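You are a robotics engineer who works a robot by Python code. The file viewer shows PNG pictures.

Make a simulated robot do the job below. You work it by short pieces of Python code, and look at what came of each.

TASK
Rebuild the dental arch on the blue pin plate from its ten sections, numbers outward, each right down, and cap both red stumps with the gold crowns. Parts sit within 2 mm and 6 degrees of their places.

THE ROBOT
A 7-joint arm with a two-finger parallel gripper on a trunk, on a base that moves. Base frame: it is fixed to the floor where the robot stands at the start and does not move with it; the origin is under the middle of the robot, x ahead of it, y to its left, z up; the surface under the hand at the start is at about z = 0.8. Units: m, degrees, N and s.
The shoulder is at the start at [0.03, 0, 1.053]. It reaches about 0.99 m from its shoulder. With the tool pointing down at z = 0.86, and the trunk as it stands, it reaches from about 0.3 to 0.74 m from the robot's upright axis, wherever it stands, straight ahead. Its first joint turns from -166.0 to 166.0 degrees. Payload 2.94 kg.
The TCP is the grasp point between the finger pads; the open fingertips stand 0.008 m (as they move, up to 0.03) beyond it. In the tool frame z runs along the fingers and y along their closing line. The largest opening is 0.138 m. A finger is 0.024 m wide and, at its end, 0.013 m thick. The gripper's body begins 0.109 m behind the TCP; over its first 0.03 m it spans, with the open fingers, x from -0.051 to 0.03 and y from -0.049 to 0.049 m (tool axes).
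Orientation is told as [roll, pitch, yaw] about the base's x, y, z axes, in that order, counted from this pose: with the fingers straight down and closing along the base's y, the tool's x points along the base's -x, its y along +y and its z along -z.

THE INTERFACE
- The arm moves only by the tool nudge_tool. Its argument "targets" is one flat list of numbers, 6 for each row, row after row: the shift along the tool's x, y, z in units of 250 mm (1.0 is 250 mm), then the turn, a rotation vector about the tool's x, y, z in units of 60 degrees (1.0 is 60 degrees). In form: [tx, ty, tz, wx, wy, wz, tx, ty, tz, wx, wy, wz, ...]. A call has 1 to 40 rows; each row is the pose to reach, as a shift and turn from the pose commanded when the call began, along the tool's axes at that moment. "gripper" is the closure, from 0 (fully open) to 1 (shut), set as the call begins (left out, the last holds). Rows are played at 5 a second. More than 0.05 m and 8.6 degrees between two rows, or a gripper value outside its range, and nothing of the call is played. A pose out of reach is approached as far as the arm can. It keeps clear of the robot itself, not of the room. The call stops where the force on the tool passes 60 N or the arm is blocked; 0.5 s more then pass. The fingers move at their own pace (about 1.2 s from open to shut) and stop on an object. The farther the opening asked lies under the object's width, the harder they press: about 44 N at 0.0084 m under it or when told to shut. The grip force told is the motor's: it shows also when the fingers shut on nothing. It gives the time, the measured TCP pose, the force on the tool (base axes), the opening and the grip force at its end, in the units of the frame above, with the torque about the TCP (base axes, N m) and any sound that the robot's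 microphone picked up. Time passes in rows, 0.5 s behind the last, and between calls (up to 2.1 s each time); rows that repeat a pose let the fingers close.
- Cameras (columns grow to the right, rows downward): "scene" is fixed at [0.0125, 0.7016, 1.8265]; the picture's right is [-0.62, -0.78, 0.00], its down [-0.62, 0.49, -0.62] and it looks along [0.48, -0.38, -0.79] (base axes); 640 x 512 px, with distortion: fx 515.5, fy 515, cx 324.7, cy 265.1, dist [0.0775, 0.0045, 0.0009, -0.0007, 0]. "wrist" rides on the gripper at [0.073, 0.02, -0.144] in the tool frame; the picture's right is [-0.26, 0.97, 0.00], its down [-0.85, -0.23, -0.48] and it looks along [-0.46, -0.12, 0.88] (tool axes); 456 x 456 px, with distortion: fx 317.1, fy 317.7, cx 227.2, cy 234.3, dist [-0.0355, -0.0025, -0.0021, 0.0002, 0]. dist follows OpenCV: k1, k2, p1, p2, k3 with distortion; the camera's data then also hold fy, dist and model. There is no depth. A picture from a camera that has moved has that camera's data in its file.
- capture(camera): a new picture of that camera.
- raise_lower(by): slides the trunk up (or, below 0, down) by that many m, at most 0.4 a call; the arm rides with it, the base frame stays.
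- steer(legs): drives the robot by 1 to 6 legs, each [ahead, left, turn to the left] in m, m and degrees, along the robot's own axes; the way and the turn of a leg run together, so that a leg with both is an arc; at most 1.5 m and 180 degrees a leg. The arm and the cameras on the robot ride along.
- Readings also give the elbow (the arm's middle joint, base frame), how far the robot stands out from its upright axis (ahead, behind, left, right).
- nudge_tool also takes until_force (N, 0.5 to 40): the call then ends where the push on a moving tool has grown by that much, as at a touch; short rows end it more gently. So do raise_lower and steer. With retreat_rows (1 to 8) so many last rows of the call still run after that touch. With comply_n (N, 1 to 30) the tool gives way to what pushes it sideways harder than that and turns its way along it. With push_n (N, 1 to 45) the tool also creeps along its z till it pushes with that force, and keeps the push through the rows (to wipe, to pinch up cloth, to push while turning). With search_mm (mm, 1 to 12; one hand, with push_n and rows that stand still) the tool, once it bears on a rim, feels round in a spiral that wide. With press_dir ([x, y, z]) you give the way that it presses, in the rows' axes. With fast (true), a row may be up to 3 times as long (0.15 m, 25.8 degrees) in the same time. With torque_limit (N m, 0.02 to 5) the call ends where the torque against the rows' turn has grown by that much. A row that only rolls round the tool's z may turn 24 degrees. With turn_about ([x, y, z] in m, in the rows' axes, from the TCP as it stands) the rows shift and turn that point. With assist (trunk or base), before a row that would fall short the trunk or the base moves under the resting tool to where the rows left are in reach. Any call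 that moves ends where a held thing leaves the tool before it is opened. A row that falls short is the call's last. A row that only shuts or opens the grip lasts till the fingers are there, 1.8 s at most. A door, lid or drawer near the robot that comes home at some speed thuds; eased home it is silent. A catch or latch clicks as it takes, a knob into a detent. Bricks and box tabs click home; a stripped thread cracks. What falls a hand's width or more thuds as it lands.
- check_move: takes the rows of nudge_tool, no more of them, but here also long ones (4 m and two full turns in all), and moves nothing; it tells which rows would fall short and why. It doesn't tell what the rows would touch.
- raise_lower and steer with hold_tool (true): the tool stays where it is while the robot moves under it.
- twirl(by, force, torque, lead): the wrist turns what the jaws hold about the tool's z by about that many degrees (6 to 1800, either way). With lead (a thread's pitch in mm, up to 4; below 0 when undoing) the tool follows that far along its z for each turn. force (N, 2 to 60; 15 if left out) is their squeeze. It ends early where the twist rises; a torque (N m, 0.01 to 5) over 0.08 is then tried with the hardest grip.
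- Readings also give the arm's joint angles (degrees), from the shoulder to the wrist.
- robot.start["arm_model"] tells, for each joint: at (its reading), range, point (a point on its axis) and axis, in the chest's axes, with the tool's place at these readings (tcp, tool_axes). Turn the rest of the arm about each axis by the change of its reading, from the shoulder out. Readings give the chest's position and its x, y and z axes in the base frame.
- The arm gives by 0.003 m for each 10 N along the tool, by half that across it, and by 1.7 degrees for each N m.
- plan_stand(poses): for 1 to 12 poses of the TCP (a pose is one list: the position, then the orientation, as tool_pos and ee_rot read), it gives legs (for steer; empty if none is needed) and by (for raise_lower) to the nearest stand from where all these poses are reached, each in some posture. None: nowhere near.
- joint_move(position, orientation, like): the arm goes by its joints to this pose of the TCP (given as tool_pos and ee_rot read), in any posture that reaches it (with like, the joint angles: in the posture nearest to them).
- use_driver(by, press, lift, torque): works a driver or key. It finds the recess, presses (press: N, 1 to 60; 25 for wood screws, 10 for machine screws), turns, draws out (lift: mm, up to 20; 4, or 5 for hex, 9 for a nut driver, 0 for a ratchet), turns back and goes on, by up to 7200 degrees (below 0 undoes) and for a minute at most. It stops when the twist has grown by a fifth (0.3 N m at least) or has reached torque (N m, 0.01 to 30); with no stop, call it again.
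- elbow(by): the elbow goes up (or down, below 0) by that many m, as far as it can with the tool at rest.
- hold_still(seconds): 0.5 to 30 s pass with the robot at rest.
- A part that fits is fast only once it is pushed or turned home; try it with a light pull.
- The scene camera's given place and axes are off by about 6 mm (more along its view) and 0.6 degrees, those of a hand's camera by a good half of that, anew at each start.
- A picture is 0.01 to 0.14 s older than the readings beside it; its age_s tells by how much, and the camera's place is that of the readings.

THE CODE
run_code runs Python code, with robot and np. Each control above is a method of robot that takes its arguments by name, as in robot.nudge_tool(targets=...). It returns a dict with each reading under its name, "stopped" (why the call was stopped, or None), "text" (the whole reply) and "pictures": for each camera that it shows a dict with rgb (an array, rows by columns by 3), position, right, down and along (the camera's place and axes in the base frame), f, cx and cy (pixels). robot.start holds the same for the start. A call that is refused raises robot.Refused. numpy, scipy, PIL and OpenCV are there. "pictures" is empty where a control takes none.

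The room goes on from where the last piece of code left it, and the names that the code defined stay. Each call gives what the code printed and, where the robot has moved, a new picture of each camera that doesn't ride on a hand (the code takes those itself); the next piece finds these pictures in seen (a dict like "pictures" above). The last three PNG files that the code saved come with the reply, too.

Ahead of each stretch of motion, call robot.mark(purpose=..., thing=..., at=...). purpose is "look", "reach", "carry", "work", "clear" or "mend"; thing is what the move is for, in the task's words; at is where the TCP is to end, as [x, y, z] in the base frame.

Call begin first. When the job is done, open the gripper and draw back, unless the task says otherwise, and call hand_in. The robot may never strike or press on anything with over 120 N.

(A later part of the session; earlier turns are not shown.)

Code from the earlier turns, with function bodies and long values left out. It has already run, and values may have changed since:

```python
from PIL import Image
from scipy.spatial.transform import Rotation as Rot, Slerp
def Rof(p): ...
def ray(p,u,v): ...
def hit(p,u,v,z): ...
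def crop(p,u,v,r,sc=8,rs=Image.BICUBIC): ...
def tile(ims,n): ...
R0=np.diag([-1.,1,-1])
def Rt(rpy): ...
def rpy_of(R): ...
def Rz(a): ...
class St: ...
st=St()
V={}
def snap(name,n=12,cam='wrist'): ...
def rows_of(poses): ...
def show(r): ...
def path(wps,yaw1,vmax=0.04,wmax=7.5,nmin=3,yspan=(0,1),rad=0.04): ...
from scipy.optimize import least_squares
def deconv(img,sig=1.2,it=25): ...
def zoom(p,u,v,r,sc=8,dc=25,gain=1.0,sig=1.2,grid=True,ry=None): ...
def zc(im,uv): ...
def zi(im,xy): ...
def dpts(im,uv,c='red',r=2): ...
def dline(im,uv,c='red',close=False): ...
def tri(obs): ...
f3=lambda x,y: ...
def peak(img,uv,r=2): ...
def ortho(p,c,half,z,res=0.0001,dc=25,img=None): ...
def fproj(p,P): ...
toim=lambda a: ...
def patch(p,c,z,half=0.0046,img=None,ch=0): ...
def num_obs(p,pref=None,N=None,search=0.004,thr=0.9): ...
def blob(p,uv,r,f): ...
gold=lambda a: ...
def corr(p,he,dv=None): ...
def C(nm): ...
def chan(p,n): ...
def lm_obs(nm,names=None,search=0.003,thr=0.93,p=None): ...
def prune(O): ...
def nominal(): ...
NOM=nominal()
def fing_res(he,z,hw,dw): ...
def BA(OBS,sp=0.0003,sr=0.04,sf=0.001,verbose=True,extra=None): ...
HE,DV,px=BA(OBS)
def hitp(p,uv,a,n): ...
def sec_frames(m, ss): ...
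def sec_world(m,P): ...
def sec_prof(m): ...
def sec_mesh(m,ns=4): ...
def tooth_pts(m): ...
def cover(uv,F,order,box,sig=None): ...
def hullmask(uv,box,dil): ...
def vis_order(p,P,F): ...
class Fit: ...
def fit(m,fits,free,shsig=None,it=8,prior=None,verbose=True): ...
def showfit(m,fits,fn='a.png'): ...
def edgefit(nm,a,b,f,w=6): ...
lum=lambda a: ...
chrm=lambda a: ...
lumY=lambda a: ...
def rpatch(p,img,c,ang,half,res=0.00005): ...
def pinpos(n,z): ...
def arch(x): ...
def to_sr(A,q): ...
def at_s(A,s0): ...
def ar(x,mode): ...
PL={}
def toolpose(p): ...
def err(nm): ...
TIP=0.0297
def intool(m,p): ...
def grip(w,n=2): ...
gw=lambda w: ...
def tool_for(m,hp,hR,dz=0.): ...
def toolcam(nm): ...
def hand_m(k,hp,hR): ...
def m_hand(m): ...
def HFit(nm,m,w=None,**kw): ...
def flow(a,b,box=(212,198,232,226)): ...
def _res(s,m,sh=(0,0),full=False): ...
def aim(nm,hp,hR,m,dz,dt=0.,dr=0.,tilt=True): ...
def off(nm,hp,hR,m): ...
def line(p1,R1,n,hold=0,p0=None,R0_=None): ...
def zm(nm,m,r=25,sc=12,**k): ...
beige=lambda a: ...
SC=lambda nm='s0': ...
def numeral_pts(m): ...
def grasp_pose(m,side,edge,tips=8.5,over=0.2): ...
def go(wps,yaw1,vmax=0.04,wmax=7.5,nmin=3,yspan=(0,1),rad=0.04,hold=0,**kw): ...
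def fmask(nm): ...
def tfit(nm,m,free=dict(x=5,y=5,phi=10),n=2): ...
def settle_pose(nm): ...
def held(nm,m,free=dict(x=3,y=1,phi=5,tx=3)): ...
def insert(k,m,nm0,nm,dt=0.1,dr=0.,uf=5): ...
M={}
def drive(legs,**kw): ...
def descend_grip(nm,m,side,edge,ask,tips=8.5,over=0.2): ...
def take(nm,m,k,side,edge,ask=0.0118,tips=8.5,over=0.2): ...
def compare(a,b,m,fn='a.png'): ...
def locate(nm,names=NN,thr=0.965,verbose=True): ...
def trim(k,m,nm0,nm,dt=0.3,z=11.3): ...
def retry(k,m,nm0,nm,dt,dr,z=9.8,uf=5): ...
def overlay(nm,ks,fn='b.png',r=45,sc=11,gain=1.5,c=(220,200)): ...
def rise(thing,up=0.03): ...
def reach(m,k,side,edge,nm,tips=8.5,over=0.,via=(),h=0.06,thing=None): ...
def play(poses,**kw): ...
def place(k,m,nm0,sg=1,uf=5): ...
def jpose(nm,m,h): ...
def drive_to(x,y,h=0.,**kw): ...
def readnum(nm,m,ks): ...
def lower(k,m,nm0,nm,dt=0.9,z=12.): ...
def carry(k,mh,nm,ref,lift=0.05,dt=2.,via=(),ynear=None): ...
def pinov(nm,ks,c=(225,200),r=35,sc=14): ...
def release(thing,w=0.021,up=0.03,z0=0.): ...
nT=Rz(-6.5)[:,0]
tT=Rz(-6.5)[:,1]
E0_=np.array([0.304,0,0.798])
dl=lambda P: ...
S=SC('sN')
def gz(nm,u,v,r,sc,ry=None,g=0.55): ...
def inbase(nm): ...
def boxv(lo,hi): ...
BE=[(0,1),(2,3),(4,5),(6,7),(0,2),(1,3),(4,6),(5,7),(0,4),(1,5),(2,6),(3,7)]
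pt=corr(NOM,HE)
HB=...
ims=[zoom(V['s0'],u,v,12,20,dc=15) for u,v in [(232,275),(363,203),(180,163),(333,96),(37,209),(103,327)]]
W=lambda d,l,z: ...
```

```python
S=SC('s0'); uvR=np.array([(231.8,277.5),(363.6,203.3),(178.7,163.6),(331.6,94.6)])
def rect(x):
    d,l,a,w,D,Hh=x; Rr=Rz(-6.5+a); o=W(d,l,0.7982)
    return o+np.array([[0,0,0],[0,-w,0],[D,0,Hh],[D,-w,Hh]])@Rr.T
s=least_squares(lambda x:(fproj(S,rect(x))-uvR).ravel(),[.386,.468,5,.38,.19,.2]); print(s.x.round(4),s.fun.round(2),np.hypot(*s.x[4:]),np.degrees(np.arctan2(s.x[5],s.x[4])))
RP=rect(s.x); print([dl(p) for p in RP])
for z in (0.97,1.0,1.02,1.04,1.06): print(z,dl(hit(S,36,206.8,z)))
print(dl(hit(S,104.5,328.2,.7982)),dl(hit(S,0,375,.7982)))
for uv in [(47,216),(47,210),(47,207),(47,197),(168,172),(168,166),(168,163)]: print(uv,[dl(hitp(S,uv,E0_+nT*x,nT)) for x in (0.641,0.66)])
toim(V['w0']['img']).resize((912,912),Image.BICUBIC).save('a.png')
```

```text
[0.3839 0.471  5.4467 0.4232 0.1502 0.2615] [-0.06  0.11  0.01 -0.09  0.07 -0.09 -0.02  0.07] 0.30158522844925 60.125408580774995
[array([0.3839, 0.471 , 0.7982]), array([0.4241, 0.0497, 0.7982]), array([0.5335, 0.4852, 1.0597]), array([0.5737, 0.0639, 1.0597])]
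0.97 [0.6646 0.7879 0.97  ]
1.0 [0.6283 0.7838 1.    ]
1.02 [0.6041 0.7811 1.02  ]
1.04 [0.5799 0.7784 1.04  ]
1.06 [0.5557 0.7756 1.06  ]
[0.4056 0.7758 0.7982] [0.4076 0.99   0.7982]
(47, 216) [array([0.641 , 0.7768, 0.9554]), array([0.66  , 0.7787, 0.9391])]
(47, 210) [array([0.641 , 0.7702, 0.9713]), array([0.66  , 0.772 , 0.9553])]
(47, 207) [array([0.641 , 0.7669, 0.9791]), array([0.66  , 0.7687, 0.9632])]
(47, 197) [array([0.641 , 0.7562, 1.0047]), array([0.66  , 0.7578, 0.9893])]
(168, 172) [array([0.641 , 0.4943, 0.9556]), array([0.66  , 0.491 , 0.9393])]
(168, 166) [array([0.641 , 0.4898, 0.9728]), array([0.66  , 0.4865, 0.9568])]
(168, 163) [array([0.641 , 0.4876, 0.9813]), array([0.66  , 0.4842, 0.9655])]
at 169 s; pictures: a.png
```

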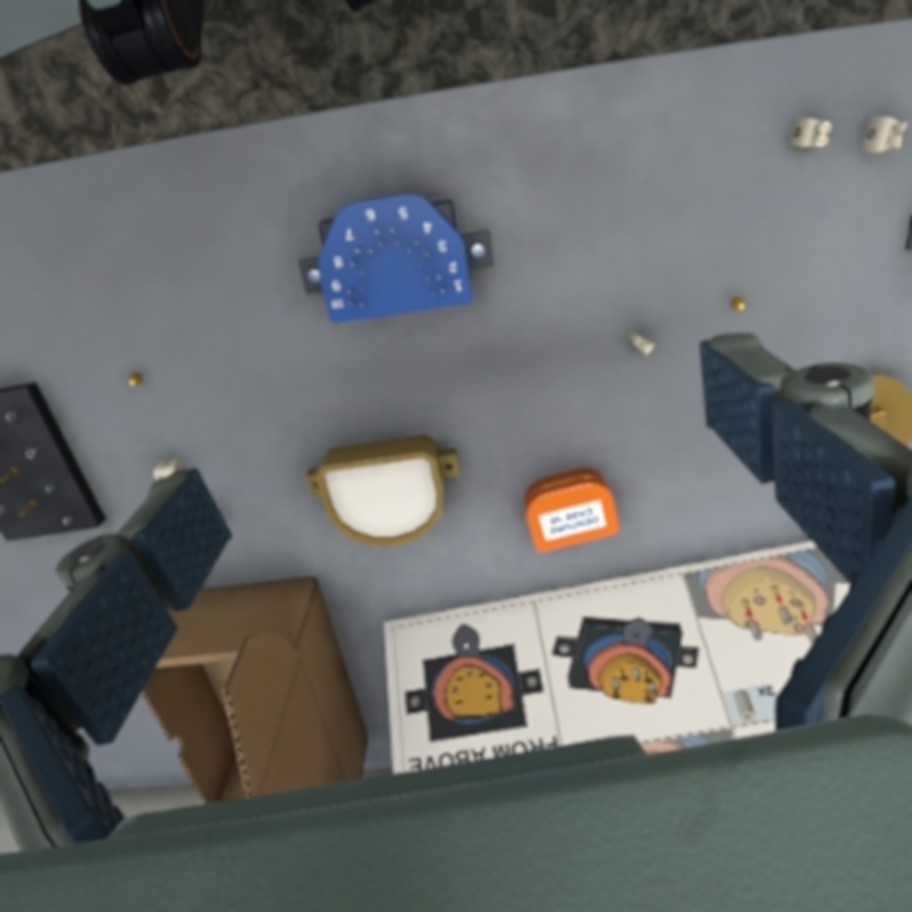

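```python
print('case top',tri([(C('w0'),(286,260)),(S,(328.5,249.5))]), 'gold handle',dl(hit(S,251,302,0.83)))
for uv in [(100.5,411),(156.5,381)]: print('box foot',dl(hit(S,*uv,.7982)))
for z in (0.85,0.88): print('box top',[dl(hit(S,*uv,z)) for uv in [(149,363),(131,329)]])
def dense(b,n=5):
    g=np.linspace(0,1,n); return np.array([b[0]+(b[4]-b[0])*i+(b[2]-b[0])*j+(b[1]-b[0])*k for i in g for j in g for k in g])
HP={k:dense(b,7) for k,b in HB.items()}
HP['knuck']=dense(boxv([-.016,-.04,-.109],[.016,.04,0.005]),7); HP['tips']=dense(boxv([-.012,-.0275,0],[.012,.0275,TIP]))
HP['wrist']=np.array([[r*np.cos(t),r*np.sin(t),z] for z,r in [(-.18,.037),(-.21,.04),(-.24,.055),(-.272,.06),(-.31,.05)] for t in np.linspace(0,6.28,24)])
HP['brk']=dense(boxv([.03,-.005,-.175],[.08,.03,-.15]))
def rdist(P,o,e1,e2):
    a=np.clip((P-o)@e1/(e1@e1),0,1); b=np.clip((P-o)@e2/(e2@e2),0,1); return np.linalg.norm(P-o-a[:,None]*e1-b[:,None]*e2,axis=1).min()
LP=(W(.4056,.7758,.7982),tT*0.42,nT*0.15+[0,0,0.2615])
def clr(t,R):
    P=t+np.vstack(list(HP.values()))@R.T; D=np.c_[(P-W(0,0,0))@nT,(P-W(0,0,0))@tT,P[:,2]]
    bx=lambda lo,hi:np.linalg.norm(D-np.clip(D,lo,hi),axis=1).min()
    return np.round(1e3*np.array([rdist(P,*LP),rdist(P,RP[0],RP[1]-RP[0],RP[2]-RP[0]),min(bx([.641,-1,0],[2,2,.957]),bx([.658,-1,0],[2,2,2])),bx([.2,.69,0],[.37,.87,.89]),P[:,2].min()-.7982]),1)
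mA=dict(PL[10]); mA.update({k:M['A'][k] for k in ('x','y','z','phi')}); mA['tR']=5
def lean_pose(m,a,b,tips=8.5,over=-0.9):
    g,yaw,wd=grasp_pose(m,-1,-1,tips,over); Ru=Rt([0,0,yaw]); tip=g-[0,0,TIP]
    R=Ru@Rot.from_rotvec([-a,0,0],degrees=True).as_matrix()@Rot.from_rotvec([0,b,0],degrees=True).as_matrix()
    return tip-R[:,2]*TIP,R,yaw
B1=W(-0.15,0.46,0); print(B1)
for a in (5,7,9,11):
    for b in (6,9,12,15):
        t,R,yaw=lean_pose(mA,a,b); wr=t-R[:,2]*0.272
        print(a,b,'wrist dist',np.linalg.norm(wr-(B1+[0.03,0,1.053])).round(3),'clear L,R,wall,box,table',clr(t,R),clr(t-R[:,2]*.028,R))
```

```text
case top (array([0.6412, 0.1972, 0.83  ]), [array([0.  , 0.01]), array([0., 0.])]) gold handle [0.2737 0.4695 0.83  ]
box foot [0.2176 0.8402 0.7982]
box foot [0.2199 0.7229 0.7982]
box top [array([0.2364, 0.7193, 0.85  ]), array([0.3345, 0.7239, 0.85  ])]
box top [array([0.2176, 0.7178, 0.88  ]), array([0.3128, 0.7222, 0.88  ])]
[0.207 0.474 0.   ]
5 6 wrist dist 0.717 clear L,R,wall,box,table [ 45.  141.    6.7 162.1   4.9] [ 32.  145.2  10.3 169.8  32.6]
5 9 wrist dist 0.709 clear L,R,wall,box,table [ 47.2 124.9   7.7 161.1   4.2] [ 36.  129.4  11.  168.4  31.8]
5 12 wrist dist 0.702 clear L,R,wall,box,table [ 50.6 108.9   8.  160.4   3.6] [ 43.9 113.7  11.6 167.3  30.9]
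5 15 wrist dist 0.695 clear L,R,wall,box,table [ 56.5  93.    8.4 159.9   3. ] [ 52.8  96.8  12.2 166.5  30. ]
7 6 wrist dist 0.708 clear L,R,wall,box,table [ 40.9 141.5   8.3 157.2   3.9] [ 25.4 145.7  12.3 163.8  31.5]
7 9 wrist dist 0.7 clear L,R,wall,box,table [ 41.4 125.5   8.7 156.3   3.3] [ 30.3 130.   12.9 162.5  30.7]
7 12 wrist dist 0.693 clear L,R,wall,box,table [ 45.2 109.5   9.1 155.7   2.7] [ 39.3 114.3  13.6 161.5  29.9]
7 15 wrist dist 0.686 clear L,R,wall,box,table [ 51.7  93.7   9.5 155.3   2.1] [ 45.4  97.6  14.2 160.9  28.9]
9 6 wrist dist 0.699 clear L,R,wall,box,table [ 35.1 142.7   9.4 152.3   3. ] [ 19.  146.9  14.3 157.9  30.5]
9 9 wrist dist 0.691 clear L,R,wall,box,table [ 35.7 126.7   9.8 151.5   2.3] [ 25.2 131.2  15.  156.7  29.7]
9 12 wrist dist 0.684 clear L,R,wall,box,table [ 40.1 110.9  10.2 151.    1.7] [ 34.6 115.7  15.6 155.8  28.8]
9 15 wrist dist 0.677 clear L,R,wall,box,table [ 47.2  95.3  10.6 150.8   1.1] [ 38.5  99.3  16.3 155.3  27.8]
11 6 wrist dist 0.69 clear L,R,wall,box,table [ 29.4 144.4  10.5 147.5   2. ] [ 12.9 148.6  16.3 152.   29.4]
11 9 wrist dist 0.682 clear L,R,wall,box,table [ 30.2 128.7  10.9 146.8   1.4] [ 21.2 133.1  17.  150.8  28.6]
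11 12 wrist dist 0.675 clear L,R,wall,box,table [ 35.3 113.1  11.4 146.4   0.8] [ 28.  117.8  17.7 150.1  27.7]
11 15 wrist dist 0.668 clear L,R,wall,box,table [ 43.2  97.7  11.8 146.3   0.2] [ 32.5 102.   18.4 149.8  26.8]
at 169 s; pictures: none, as the robot has not moved
```

```python
LA,LB=7,11
gA,RA,yA=lean_pose(mA,LA,LB); print(gA,rpy_of(RA),yA)
robot.mark(purpose='reach',thing='section 10',at=[float(x) for x in gA])
r=drive_to(B1[0],B1[1],0.3)
def lpath(wps,yaw1,L0,L1,lspan,**kw):
    """path() with a lean (world rotation vector, degrees) blended from L0 to L1 over the share lspan of the way"""
    ps=path(wps,yaw1,**kw); P=np.array([st.p]+[p for p,_ in ps]); s=np.cumsum(np.linalg.norm(np.diff(P,axis=0),axis=1)); s/=s[-1]
    f=np.clip((s-lspan[0])/(lspan[1]-lspan[0]),0,1); f=f*f*(3-2*f)
    return [(p,Rot.from_rotvec(np.array(L0)*(1-u)+np.array(L1)*u,degrees=True).as_matrix()@R) for (p,R),u in zip(ps,f)]
def split(R):
    z=-R[:,2]; ax=np.cross([0,0,1],z); L=ax/max(np.linalg.norm(ax),1e-12)*np.degrees(np.arccos(np.clip(z[2],-1,1)))
    return L,rpy_of(Rot.from_rotvec(-L,degrees=True).as_matrix()@R)[2]
LL,yy=split(RA); pre=gA-RA[:,2]*0.028; print(LL,yy,dl(st.p),dl(pre))
ps=lpath([W(.27,.56,.915),W(.50,.625,.905),W(.575,.675,.885),pre],yy,[0,0,0],LL,(0.35,0.8),vmax=0.04,wmax=7.5,yspan=(0.05,0.9),rad=0.09)
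for p,R in ps: print(dl(p),np.round(rpy_of(R),1),clr(p,R))
print(robot.check_move(targets=rows_of(ps+[(gA,RA)]))['text'])
```

```text
[0.9687 0.6269 0.8356] [   7.1297   10.917  -107.6053] -108.96229238821707
t 171.4 pos [0.617, 0.3266, 0.8967] rot [-0.1, 0.1, -2.0] F [-0.4, -0.4, 0.0] T [-0.04, 0.04, -0.03] w 0.0207 g 0.1 stop None
   cmd [0.617  0.3266 0.8967] [-0.1  0.1 -2. ] q [9.3, 15.7, -13.9, 119.7, 5.0, 45.1, -23.8] trunk [-0.274, 0.18]
[0.212, 0.4682, 0.3] [0.454, 0.283, 0.283, 0.283]
[  8.1822 -10.1217   0.    ] -108.28743721270212 [0.274  0.3599 0.8967] [0.585  0.6936 0.8629]
[0.2739 0.3652 0.8972] [ 0.  0. -2.] [398.7 127.4 318.3 283.7  69.3]
[0.2736 0.3809 0.8986] [ 0.  0. -2.] [384.6 127.1 318.9 268.   70.7]
[0.2731 0.4071 0.901 ] [ 0.   0.  -6.8] [361.2 124.6 321.3 242.9  73.1]
[0.2724 0.4384 0.9039] [  0.    0.  -14.2] [334.1 121.2 320.1 210.   76. ]
[0.2718 0.4698 0.9067] [  0.    0.  -21.5] [307.9 122.1 319.9 177.9  78.8]
[0.2741 0.501  0.9094] [  0.    0.  -28.9] [281.7 127.1 317.7 146.6  81.5]
[0.2842 0.5306 0.9114] [  0.    0.  -36.2] [253.9 130.  308.7 117.9  83.5]
[0.3029 0.5556 0.9123] [  0.2  -0.  -43.6] [223.  128.5 290.7  94.4  84.3]
[0.3285 0.5737 0.9122] [  1.4  -0.  -51. ] [194.5 122.5 265.3  78.6  83.6]
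[0.3579 0.5848 0.9112] [  3.3   0.4 -58.3] [172.  113.8 238.4  70.9  81.6]
[0.3882 0.5934 0.9099] [  5.6   1.5 -65.6] [155.4 104.  210.1  78.6  79.1]
[0.4184 0.602  0.9085] [  7.7   3.1 -72.8] [144.1  89.2 179.3  84.7  76.6]
[0.4485 0.6111 0.9068] [  9.3   5.2 -80. ] [132.7  78.6 149.3  82.5  73.9]
[0.4781 0.6214 0.9044] [  9.9   7.3 -87.1] [108.3  74.8 120.6  88.7  71. ]
[0.507  0.6334 0.901 ] [  9.4   9.  -94.3] [ 84.9  75.2  93.2 105.8  67.5]
[0.5343 0.648  0.8958] [   8.2   10.1 -101.7] [ 61.5  83.3  65.1 127.6  62.7]
[0.5594 0.6653 0.888 ] [   7.1   10.9 -107.6] [ 43.5 100.9  39.  148.7  55.2]
[0.5775 0.6809 0.8775] [   7.1   10.9 -107.6] [ 39.2 111.4  20.9 162.2  44.8]
[0.5833 0.6905 0.8667] [   7.1   10.9 -107.6] [ 37.6 117.2  15.1 162.6  33.9]
[0.585  0.6936 0.8629] [   7.1   10.9 -107.6] [ 36.  119.5  13.4 161.8  30.2]
every row is in reach
at 171 s; pictures: scene
```

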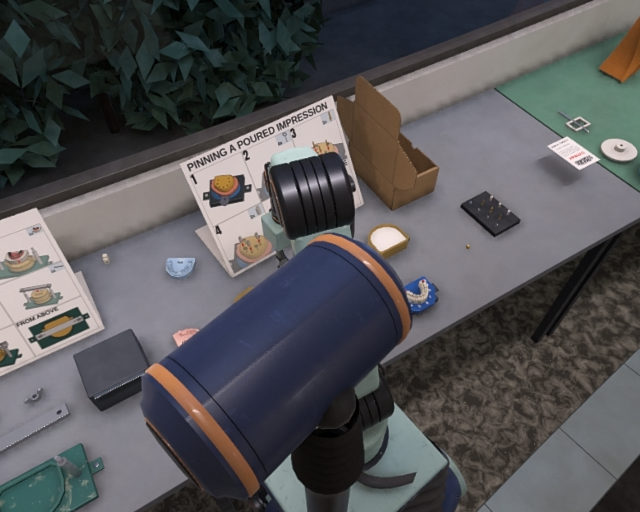

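```python
snap('D10',8); settle_pose('D10')
r=play(ps+ps[-1:]*2,gripper=gw(0.029)); st.yaw=yy
snap('A1',14); settle_pose('A1')
im=zm('A1',mA,40,10,gain=1.4); P,F,_=sec_mesh(mA,1); uv=fproj(C('A1'),P)
for i in vis_order(C('A1'),P,F): dline(im,uv[F[i]],(255,0,0),True)
tile([zm('A1',mA,40,10,gain=1.4),im],2).save('a.png'); toim(V['A1']['img']).resize((912,912),Image.BICUBIC).save('w.png'); print(err('A1'))
```

```text
t 175.9 pos [0.9634, 0.6223, 0.863] rot [7.3, 10.9, -107.8] F [0.3, -1.1, 0.1] T [0.0, -0.03, 0.0] w 0.0288 g 0.1 stop None
   cmd [0.9638 0.6229 0.8629] [   7.1297   10.917  -107.6053] q [-15.9, 63.5, -18.9, 43.1, 25.7, 64.8, 108.7] trunk [-0.274, 0.18]
   > mean force: [0.58, 0.11, -0.04]
   > joints allow a turn about the tool's z of: [70.0, -300.0]
(array([-0.0004, -0.0006,  0.0006]), array([-0.1098, -0.1847, -0.1096]))
at 176 s; pictures: scene, a.png, w.png
```

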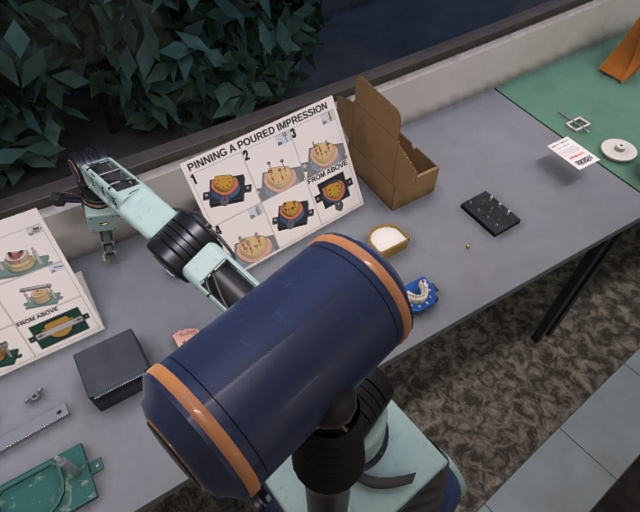

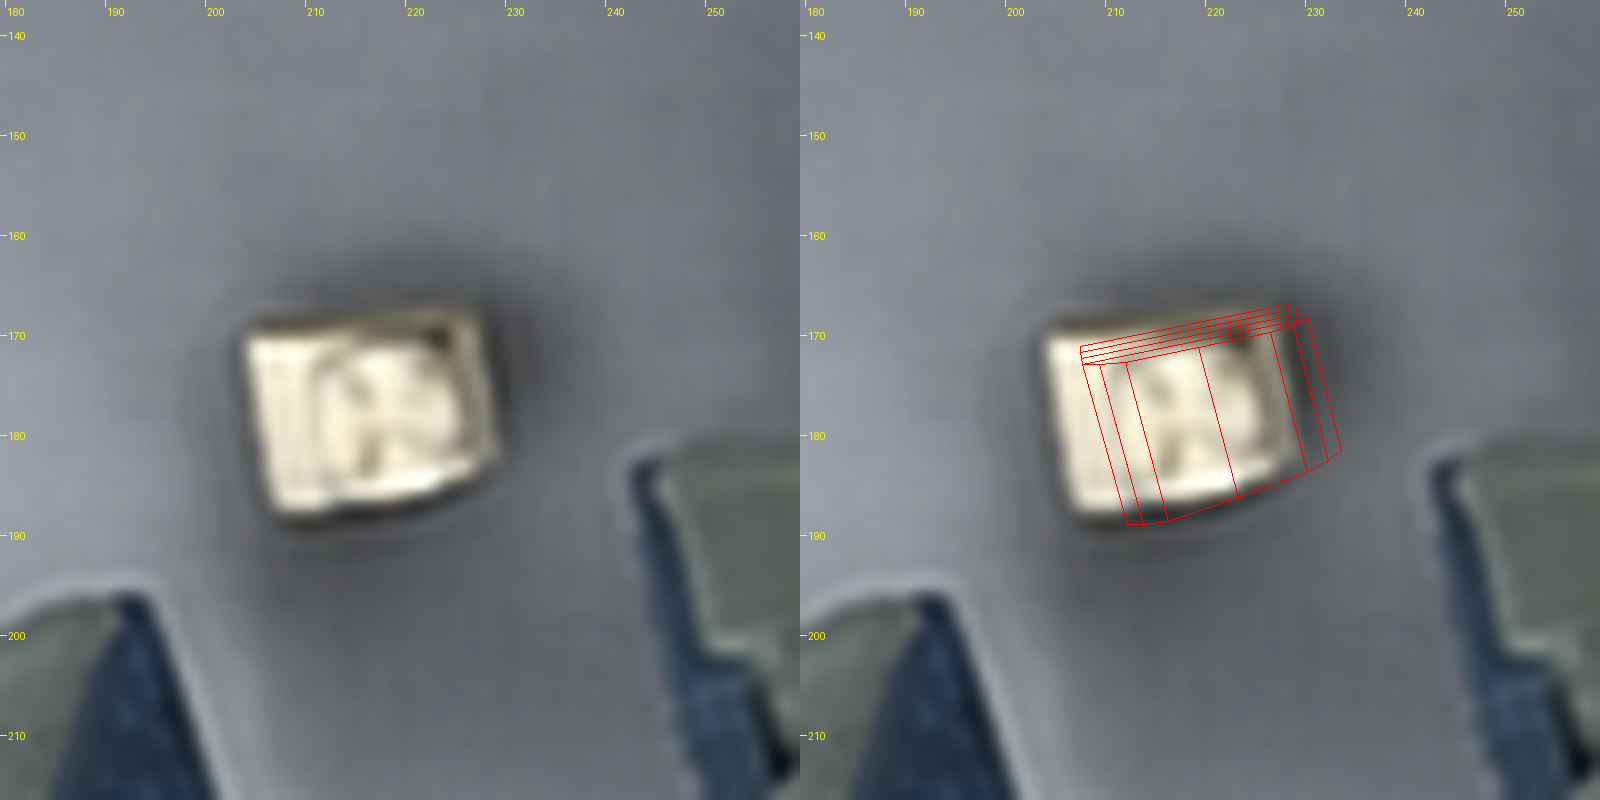

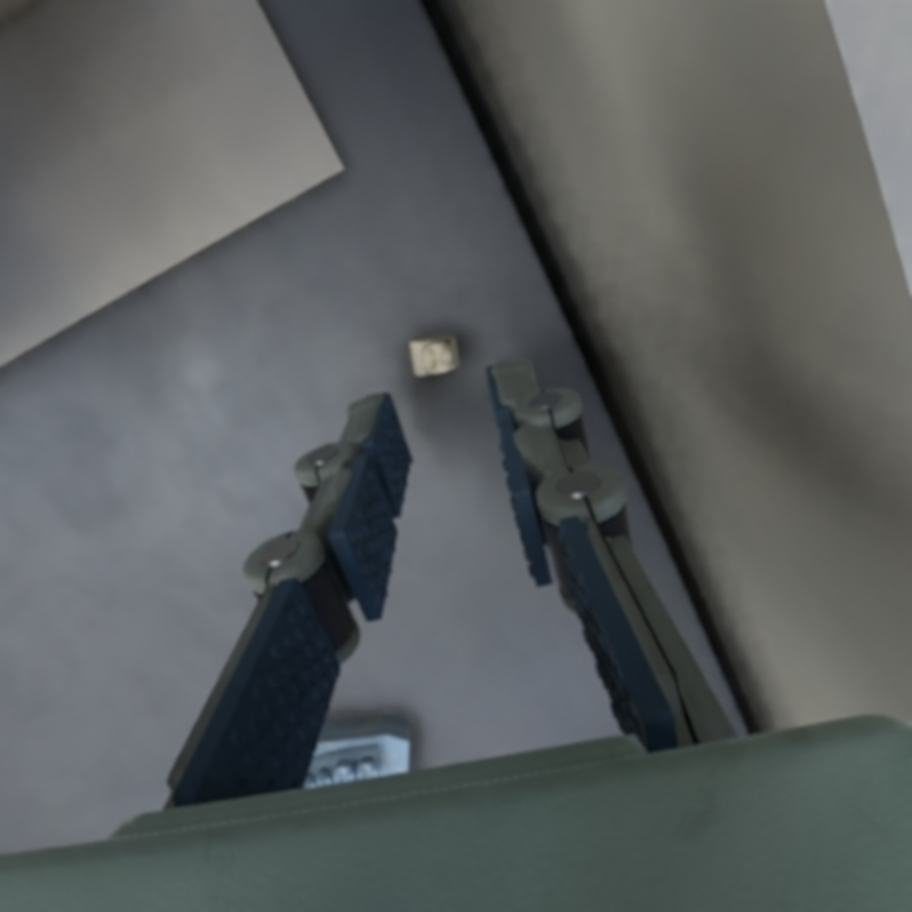

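```python
m0=dict(mA); m0['x']-=2.5; m0['y']+=1; m0['phi']-=4
m1,f=tfit('A1',m0,n=3); f.show(m1).save('a.png')
q=C('A1')
for uv in [(210,0),(283,160),(370,366)]: print('table back edge',dl(hit(q,*uv,.7982)))
for uv in [(413,0),(455,145)]: print('wall top',[dl(hitp(q,uv,E0_+nT*x,nT)) for x in (0.641,0.65,0.66)])
print('poster base corner',dl(hit(q,172,84.5,.7995)))
g,R,_=lean_pose(m1,6,11); print(g,rpy_of(R),clr(g,R), np.linalg.norm(g-R[:,2]*.272-np.array(st.last['chest position'])-[0.03,0,0]))
g,R,_=lean_pose(m1,4,11); print(g,rpy_of(R),clr(g,R), np.linalg.norm(g-R[:,2]*.272-np.array(st.last['chest position'])-[0.03,0,0]))
for a in (5,4,3,2):
    g,R,_=lean_pose(m1,a,11); print(a,robot.check_move(targets=rows_of(line(g,R,4)))['text'])
```

```text
rms 3.51 x=974.95(0.02) y=641.14(0.02) phi=153.97(0.17) []
table back edge [0.6404 0.8091 0.7982]
table back edge [0.6403 0.7004 0.7982]
table back edge [0.6369 0.5026 0.7982]
wall top [array([0.641 , 0.7404, 0.9619]), array([0.65  , 0.7414, 0.9495]), array([0.66  , 0.7425, 0.9357])]
wall top [array([0.641 , 0.7128, 0.9618]), array([0.65  , 0.7082, 0.9493]), array([0.66  , 0.703 , 0.9355])]
poster base corner [0.5957 0.7772 0.7995]
[0.9661 0.6297 0.8357] [   6.1115   10.939  -114.8276] [ 46.  121.7  11.2 149.4   3.3] 0.6880748023225096
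[0.967  0.6293 0.8358] [   4.0746   10.9729 -115.2148] [ 52.2 119.   10.2 154.1   4.3] 0.6964228883797917
5 every row is in reach
4 every row is in reach
3 every row is in reach
2 every row is in reach
at 176 s; pictures: scene, a.png
```

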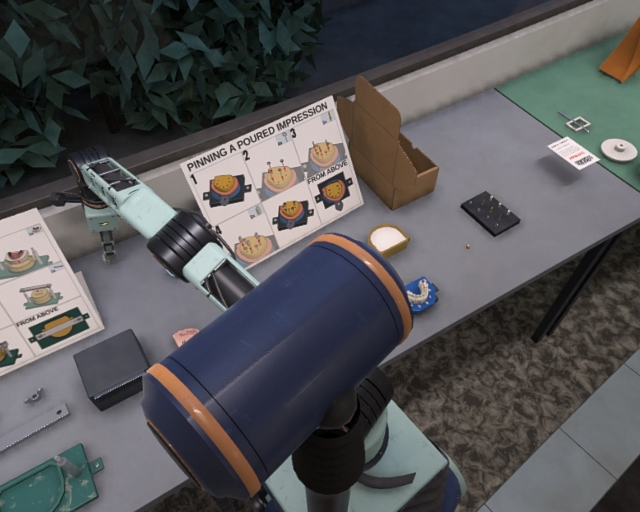

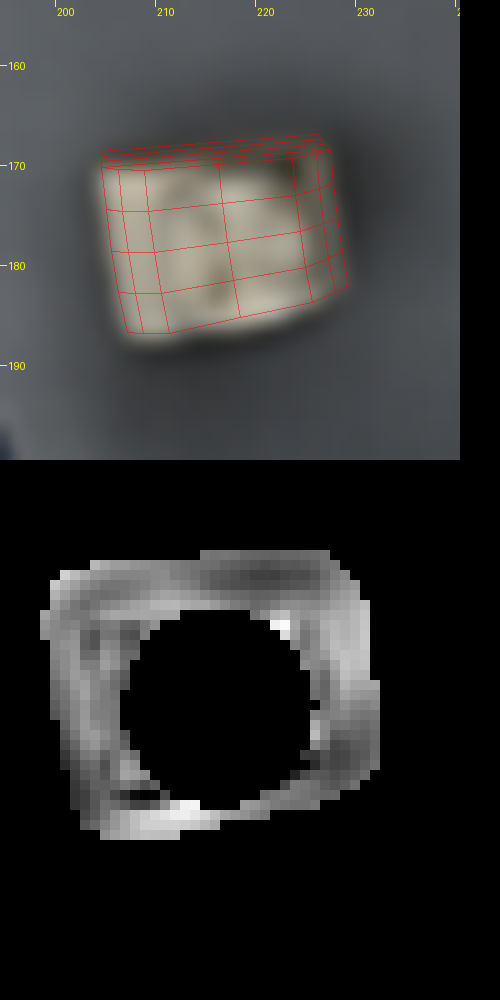

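```python
LA,LB,TP,OV=2,13,6.5,-0.6
g,R,_=lean_pose(m1,LA,LB,TP,OV); e,a=err('A1'); print(clr(g,R),np.linalg.norm(g-R[:,2]*.272-np.array(st.last['chest position'])-[0.03,0,0]))
g=g-e
tip0=st.p+st.R[:,2]*TIP; tip1=g+R[:,2]*TIP; sl=Slerp([0,1],Rot.from_matrix([st.R,R]))
ps=[]
for u,v in [(0.15,0.3),(0.42,0.7),(0.72,0.95),(0.94,1),(1,1),(1,1)]:
    Ri=sl(v).as_matrix(); tp=tip0+(tip1-tip0)*[v,v,u]; ps.append((tp-Ri[:,2]*TIP,Ri)); print(clr(*ps[-1]))
c=robot.check_move(targets=rows_of(ps))['text']; print(c)
if c.startswith('every') and min(clr(*p)[2] for p in ps)>4:
    robot.mark(purpose='reach',thing='section 10',at=[float(x) for x in g])
    play(ps); snap('A2',12); settle_pose('A2'); ma,f=tfit('A2',dict(m1)); f.show(ma).save('a.png')
    hp,hR=intool(ma,C('A2')); t,Rr=toolpose(C('A2')); g2,R2,_=lean_pose(ma,LA,LB,TP,OV)
    print(hp*1e3,'miss',Rr.T@((g2+R2[:,2]*TIP)-(t+Rr[:,2]*TIP))*1e3,Rot.from_matrix(Rr.T@R2).as_rotvec(degrees=True))
    zoom(V['A2'],220,205,45,10,gain=1.6).save('b.png')
```

```text
[ 60.8 106.2   7.5 157.    2.8] 0.6988574631264843
[ 40.7 117.7  12.  161.5  26.2]
[ 49.2 113.   10.3 160.7  19. ]
[ 56.7 109.1   7.7 159.2  10.5]
[ 60.2 107.1   7.2 157.6   4. ]
[ 60.9 106.7   7.2 157.1   2.2]
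[ 60.9 106.7   7.2 157.1   2.2]
every row is in reach
t 177.7 pos [0.9654, 0.627, 0.8328] rot [2.6, 12.7, -115.4] F [-0.3, -0.4, -0.2] T [-0.02, -0.02, 0.01] w 0.0288 g 0.0 stop None
   cmd [0.968  0.6288 0.833 ] [   2.0526   12.9919 -115.53  ] q [-13.8, 69.7, -18.1, 35.2, 28.1, 68.6, 116.1] trunk [-0.274, 0.18]
   > joints allow a turn about the tool's z of: [60.0, -300.0]
rms 3.40 x=973.90(0.02) y=641.40(0.02) phi=155.05(0.16) []
[ 7.7865 -0.7358 37.6901] miss [ 1.247  -0.2353 -0.1234] [ 0.7121  0.3893 -0.8803]
at 178 s; pictures: scene, a.png, b.png
```

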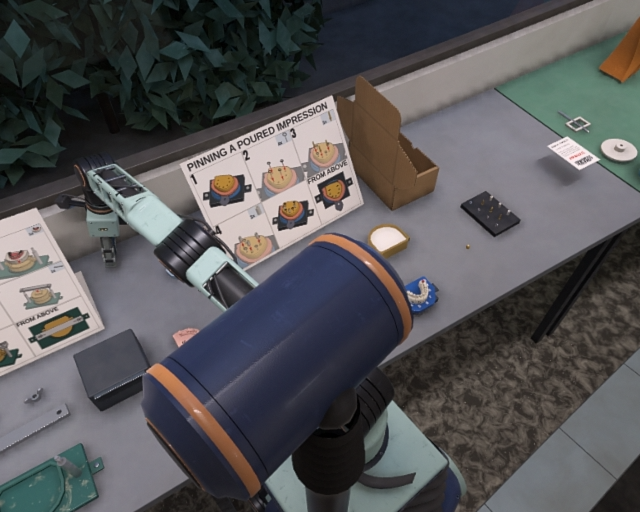

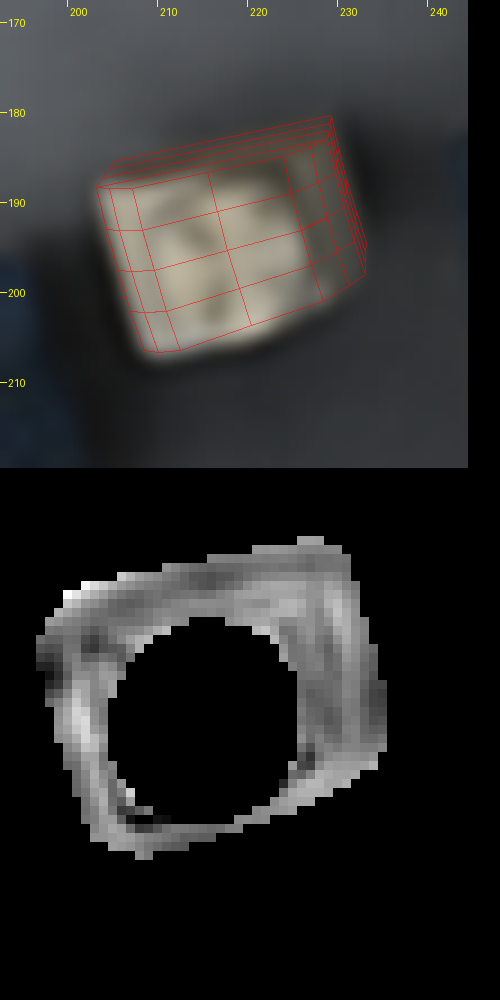

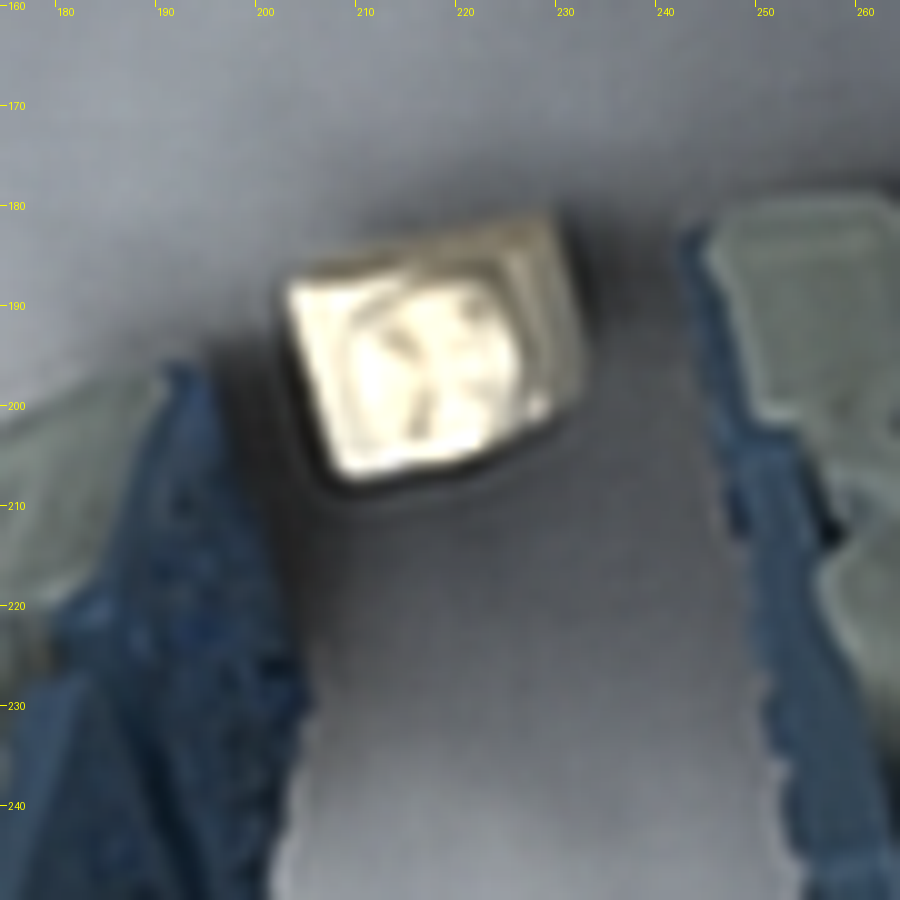

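```python
xh=st.R[:,0]*[1,1,0]; xh/=np.linalg.norm(xh)
play(line(st.p+xh*0.0013,st.R,1)); snap('A3',12); settle_pose('A3'); ma,f=tfit('A3',ma); hp,hR=intool(ma,C('A3')); print(hp*1e3)
def hand_mt(k,hp,hR):
    m=hand_m(k,hp,hR); Rm=R0@hR
    s=least_squares(lambda x:Rot.from_matrix(Rm.T@Rz(x[0])@Rot.from_rotvec([x[1],x[2],0],degrees=True).as_matrix()).as_rotvec(),[m['phi'],0,0])
    m['phi'],m['tx'],m['ty']=map(float,s.x); return m
if hp[0]<0.0082:
    grip(0.0118,1); snap('A3b',12)
    mh0=hand_mt(10,hp,hR); mh0['tR']=5; print('pre',{q:round(mh0[q],2) for q in ('x','y','z','phi','tx','ty')})
    mh=dict(mh0); mh['y']=-0.5; mh['ty']=0; mh,f2=held('A3b',mh,dict(x=3,y=1,phi=5,tx=2,ty=2))
    tile([f.show(ma),f2.show(mh)],2).save('a.png'); zoom(V['A3b'],220,205,40,12,gain=1.6).save('b.png')
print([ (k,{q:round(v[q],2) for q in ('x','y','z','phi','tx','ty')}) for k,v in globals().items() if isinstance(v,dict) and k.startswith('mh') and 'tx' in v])
```

```text
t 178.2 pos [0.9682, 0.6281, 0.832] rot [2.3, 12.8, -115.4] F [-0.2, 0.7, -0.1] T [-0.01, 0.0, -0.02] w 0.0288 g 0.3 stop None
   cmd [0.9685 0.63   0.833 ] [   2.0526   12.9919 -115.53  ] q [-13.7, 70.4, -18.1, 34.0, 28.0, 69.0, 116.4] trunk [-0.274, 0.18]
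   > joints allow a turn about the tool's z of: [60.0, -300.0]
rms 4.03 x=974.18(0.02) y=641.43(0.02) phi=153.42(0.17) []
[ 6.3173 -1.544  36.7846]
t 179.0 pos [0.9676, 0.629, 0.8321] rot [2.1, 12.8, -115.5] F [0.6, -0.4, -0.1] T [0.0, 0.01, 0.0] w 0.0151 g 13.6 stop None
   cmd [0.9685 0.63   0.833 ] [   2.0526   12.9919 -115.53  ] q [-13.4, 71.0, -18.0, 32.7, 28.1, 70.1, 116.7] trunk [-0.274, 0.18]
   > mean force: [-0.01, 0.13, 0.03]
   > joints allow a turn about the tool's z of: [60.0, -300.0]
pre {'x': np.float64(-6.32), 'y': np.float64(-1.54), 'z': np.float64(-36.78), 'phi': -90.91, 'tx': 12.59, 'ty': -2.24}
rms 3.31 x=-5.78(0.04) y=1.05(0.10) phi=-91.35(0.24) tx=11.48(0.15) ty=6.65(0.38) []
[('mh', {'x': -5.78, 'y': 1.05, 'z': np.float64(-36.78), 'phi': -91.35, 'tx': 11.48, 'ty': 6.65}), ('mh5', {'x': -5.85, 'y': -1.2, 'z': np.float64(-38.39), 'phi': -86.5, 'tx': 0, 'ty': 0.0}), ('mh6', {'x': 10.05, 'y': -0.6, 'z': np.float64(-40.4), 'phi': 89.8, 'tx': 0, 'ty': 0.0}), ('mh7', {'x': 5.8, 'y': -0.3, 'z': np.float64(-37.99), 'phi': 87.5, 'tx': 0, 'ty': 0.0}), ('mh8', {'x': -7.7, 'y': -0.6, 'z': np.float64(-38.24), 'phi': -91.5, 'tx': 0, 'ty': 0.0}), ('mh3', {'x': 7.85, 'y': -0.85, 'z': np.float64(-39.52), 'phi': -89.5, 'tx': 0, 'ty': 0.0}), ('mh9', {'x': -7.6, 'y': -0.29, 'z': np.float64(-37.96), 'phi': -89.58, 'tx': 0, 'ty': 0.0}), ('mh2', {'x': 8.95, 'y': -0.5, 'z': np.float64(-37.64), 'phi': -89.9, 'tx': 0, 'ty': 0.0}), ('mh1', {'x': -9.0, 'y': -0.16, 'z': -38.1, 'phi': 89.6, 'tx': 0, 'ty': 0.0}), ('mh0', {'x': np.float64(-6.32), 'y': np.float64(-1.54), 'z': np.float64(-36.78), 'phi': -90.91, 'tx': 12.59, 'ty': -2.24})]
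at 179 s; pictures: scene, a.png, b.png
```

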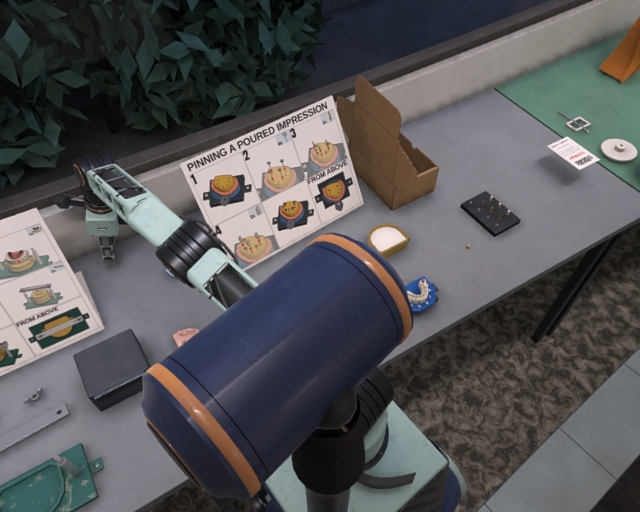

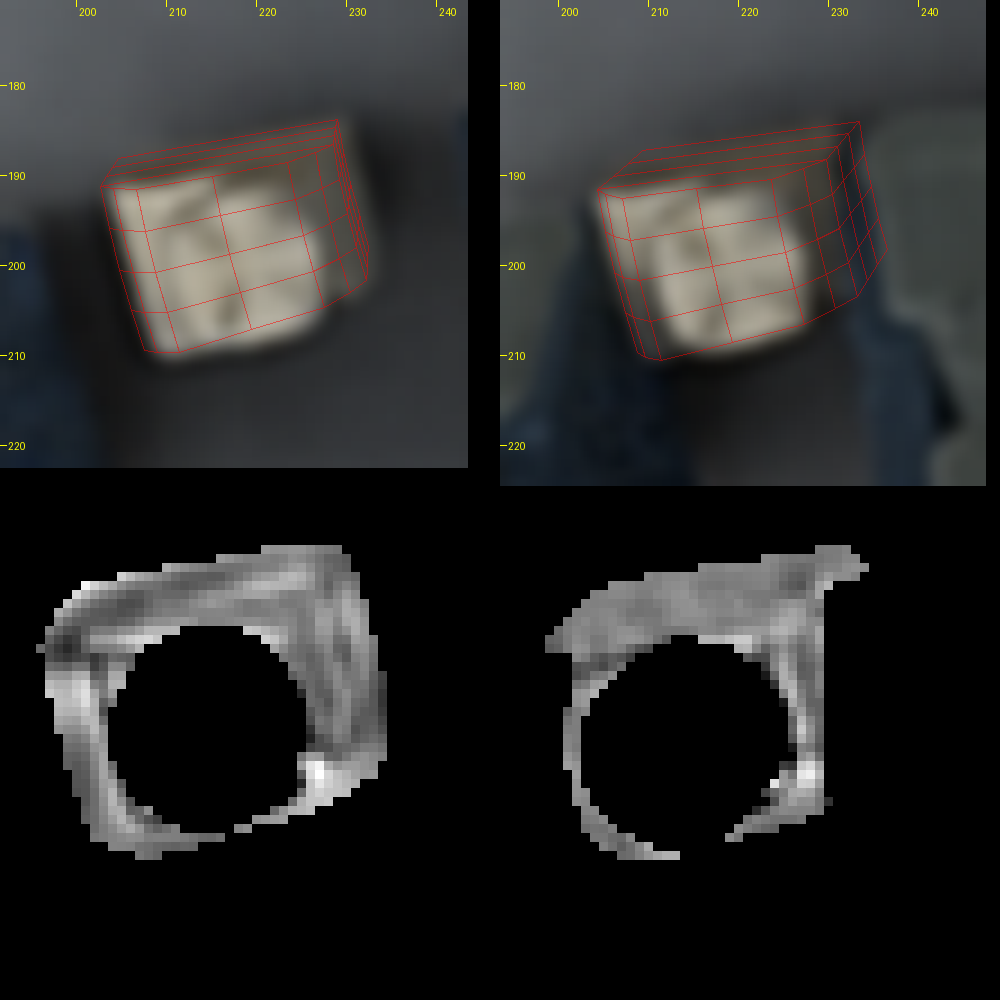

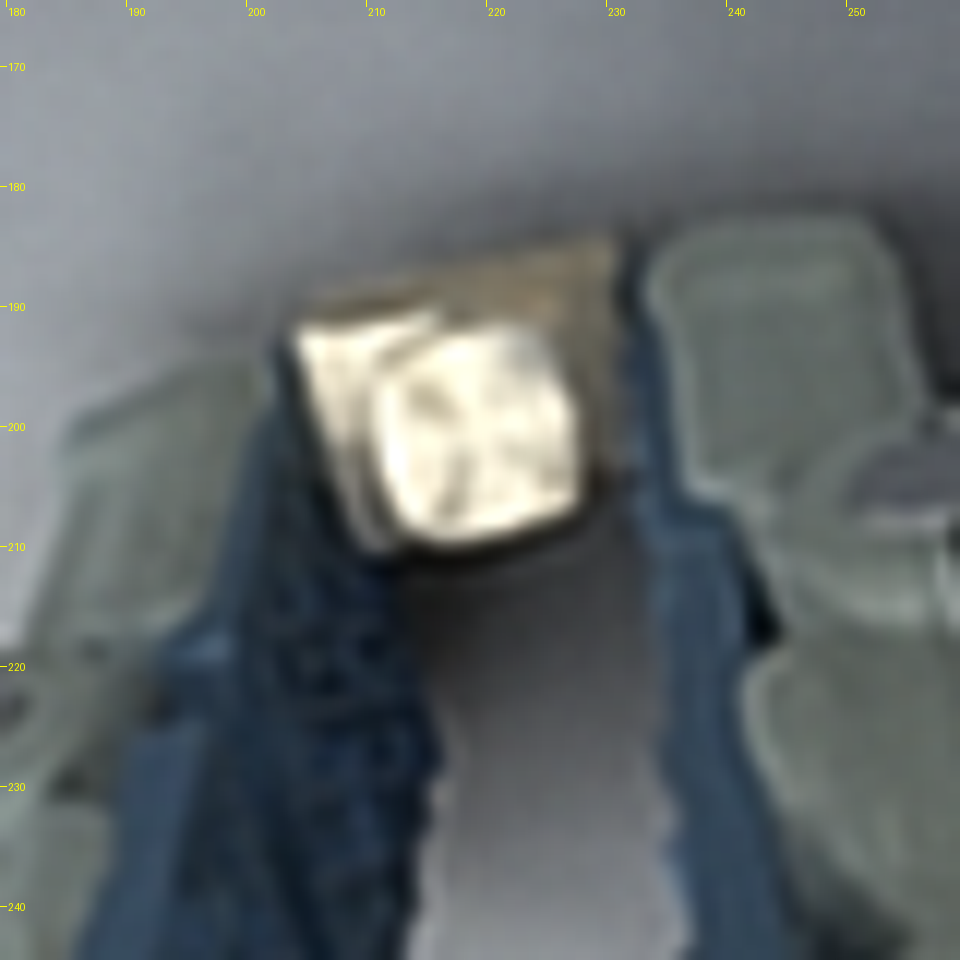

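```python
mh10=dict(mh0); mh10.update(y=-0.8,ty=-0.5); mh10,f2=held('A3b',mh10,dict(x=1,y=0.3,phi=1))
mh10.update(y=-0.8,phi=-90.6); compare('A3','A3b',mh10)
hp,hR=m_hand(mh10); Rp=Rz(PL[10]['phi'])@hR.T; tp=np.array([PL[10][k] for k in 'xyz'])/1e3-Rp@hp
Rl=lambda yaw,a,b:Rt([0,0,yaw])@Rot.from_rotvec([-a,0,0],degrees=True).as_matrix()@Rot.from_rotvec([0,b,0],degrees=True).as_matrix()
def yab(R,y0): return least_squares(lambda x:Rot.from_matrix(R.T@Rl(*x)).as_rotvec(),[y0,0,0]).x
u0=yab(st.R,-116); u1=yab(Rp,-11); print(u0,u1,tp); st.yaw=u0[0]
tgt=tp+Rz(PL[10]['phi'])@[0,0.003,0.030]
ps=path([st.p+[-0.003,-0.002,0.035],W(.50,.635,.905),W(.25,.56,.92),tgt+[0,0,0.025],tgt],u1[0],vmax=0.04,wmax=7.5,yspan=(0.1,0.85),rad=0.08)
ps=[(p,Rl(rpy_of(R)[2],*(u0[1:]+(u1[1:]-u0[1:])*(i+1)/len(ps)))) for i,(p,R) in enumerate(ps)]
for p,R in ps: print(p.round(3),np.round(rpy_of(R),1),clr(p,R))
print(len(ps),robot.check_move(targets=rows_of(ps))['text'])
```

```text
rms 3.01 x=-5.76(0.03) y=-0.37(0.04) phi=-90.42(0.19) []
[-115.9916    2.       13.    ] [-10.3649   0.6267  12.5832] [0.4448 0.0835 0.8588]
[0.968 0.63  0.839] [   2.    13.  -115.5] [ 58.  109.1   7.2 158.8   8.7]
[0.964 0.627 0.858] [   1.9   13.  -115.6] [ 51.  113.1  12.6 162.6  27.2]
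[0.942 0.614 0.876] [   1.9   12.9 -115.6] [ 52.5 103.8  33.4 149.5  45.3]
[0.911 0.597 0.89 ] [   1.8   12.9 -114.3] [ 58.9  88.6  62.3 126.2  58.9]
[0.877 0.582 0.899] [   1.8   12.9 -108.2] [ 81.4  72.9  95.  100.6  68.4]
[0.841 0.571 0.905] [   1.7   12.9 -102.1] [108.6  69.8 130.6  74.8  74.6]
[0.804 0.562 0.909] [  1.7  12.9 -96. ] [135.6  73.4 167.8  64.9  78.3]
[0.766 0.555 0.911] [  1.6  12.9 -89.9] [153.3  87.  199.4  70.2  80.6]
[0.729 0.548 0.913] [  1.6  12.9 -83.8] [171.2 104.1 230.4  74.3  82.9]
[0.691 0.541 0.916] [  1.5  12.8 -77.7] [194.  125.2 262.1  81.9  85.1]
[0.655 0.53  0.918] [  1.5  12.8 -71.5] [223.4 139.1 290.6  95.6  87. ]
[0.623 0.508 0.919] [  1.4  12.8 -65.4] [258.4 148.3 313.4 117.4  88.3]
[0.6   0.479 0.919] [  1.3  12.8 -59.3] [294.8 154.  327.7 146.6  88.7]
[0.584 0.444 0.919] [  1.3  12.8 -53.2] [330.1 158.4 334.4 180.3  88.4]
[0.57  0.408 0.918] [  1.2  12.8 -47.1] [365.6 167.9 338.5 215.3  87.9]
[0.557 0.372 0.918] [  1.2  12.7 -41. ] [401.9 180.6 343.6 250.8  87.5]
[0.543 0.336 0.917] [  1.1  12.7 -34.9] [438.  193.6 349.4 287.   87. ]
[0.53  0.3   0.917] [  1.1  12.7 -28.8] [472.9 207.  355.3 323.8  86.5]
[0.516 0.265 0.916] [  1.   12.7 -22.7] [508.4 220.7 362.6 361.6  86.1]
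[0.503 0.229 0.916] [  1.   12.7 -16.5] [544.4 234.8 369.8 400.4  85.6]
[0.489 0.193 0.915] [  0.9  12.7 -10.4] [581.1 249.5 378.1 439.1  85.1]
[0.476 0.157 0.915] [  0.9  12.6 -10.2] [618.2 261.  387.5 476.5  84.6]
[0.462 0.121 0.913] [  0.8  12.6 -10.2] [655.2 272.1 396.9 514.1  83.2]
[0.451 0.092 0.909] [  0.8  12.6 -10.2] [685.2 280.  404.7 545.   78.4]
[0.448 0.083 0.895] [  0.7  12.6 -10.2] [692.8 277.7 407.1 554.5  65. ]
[0.448 0.083 0.889] [  0.6  12.6 -10.2] [691.7 274.6 407.2 554.5  58.7]
26 every row is in reach
at 179 s; pictures: scene, a.png
```

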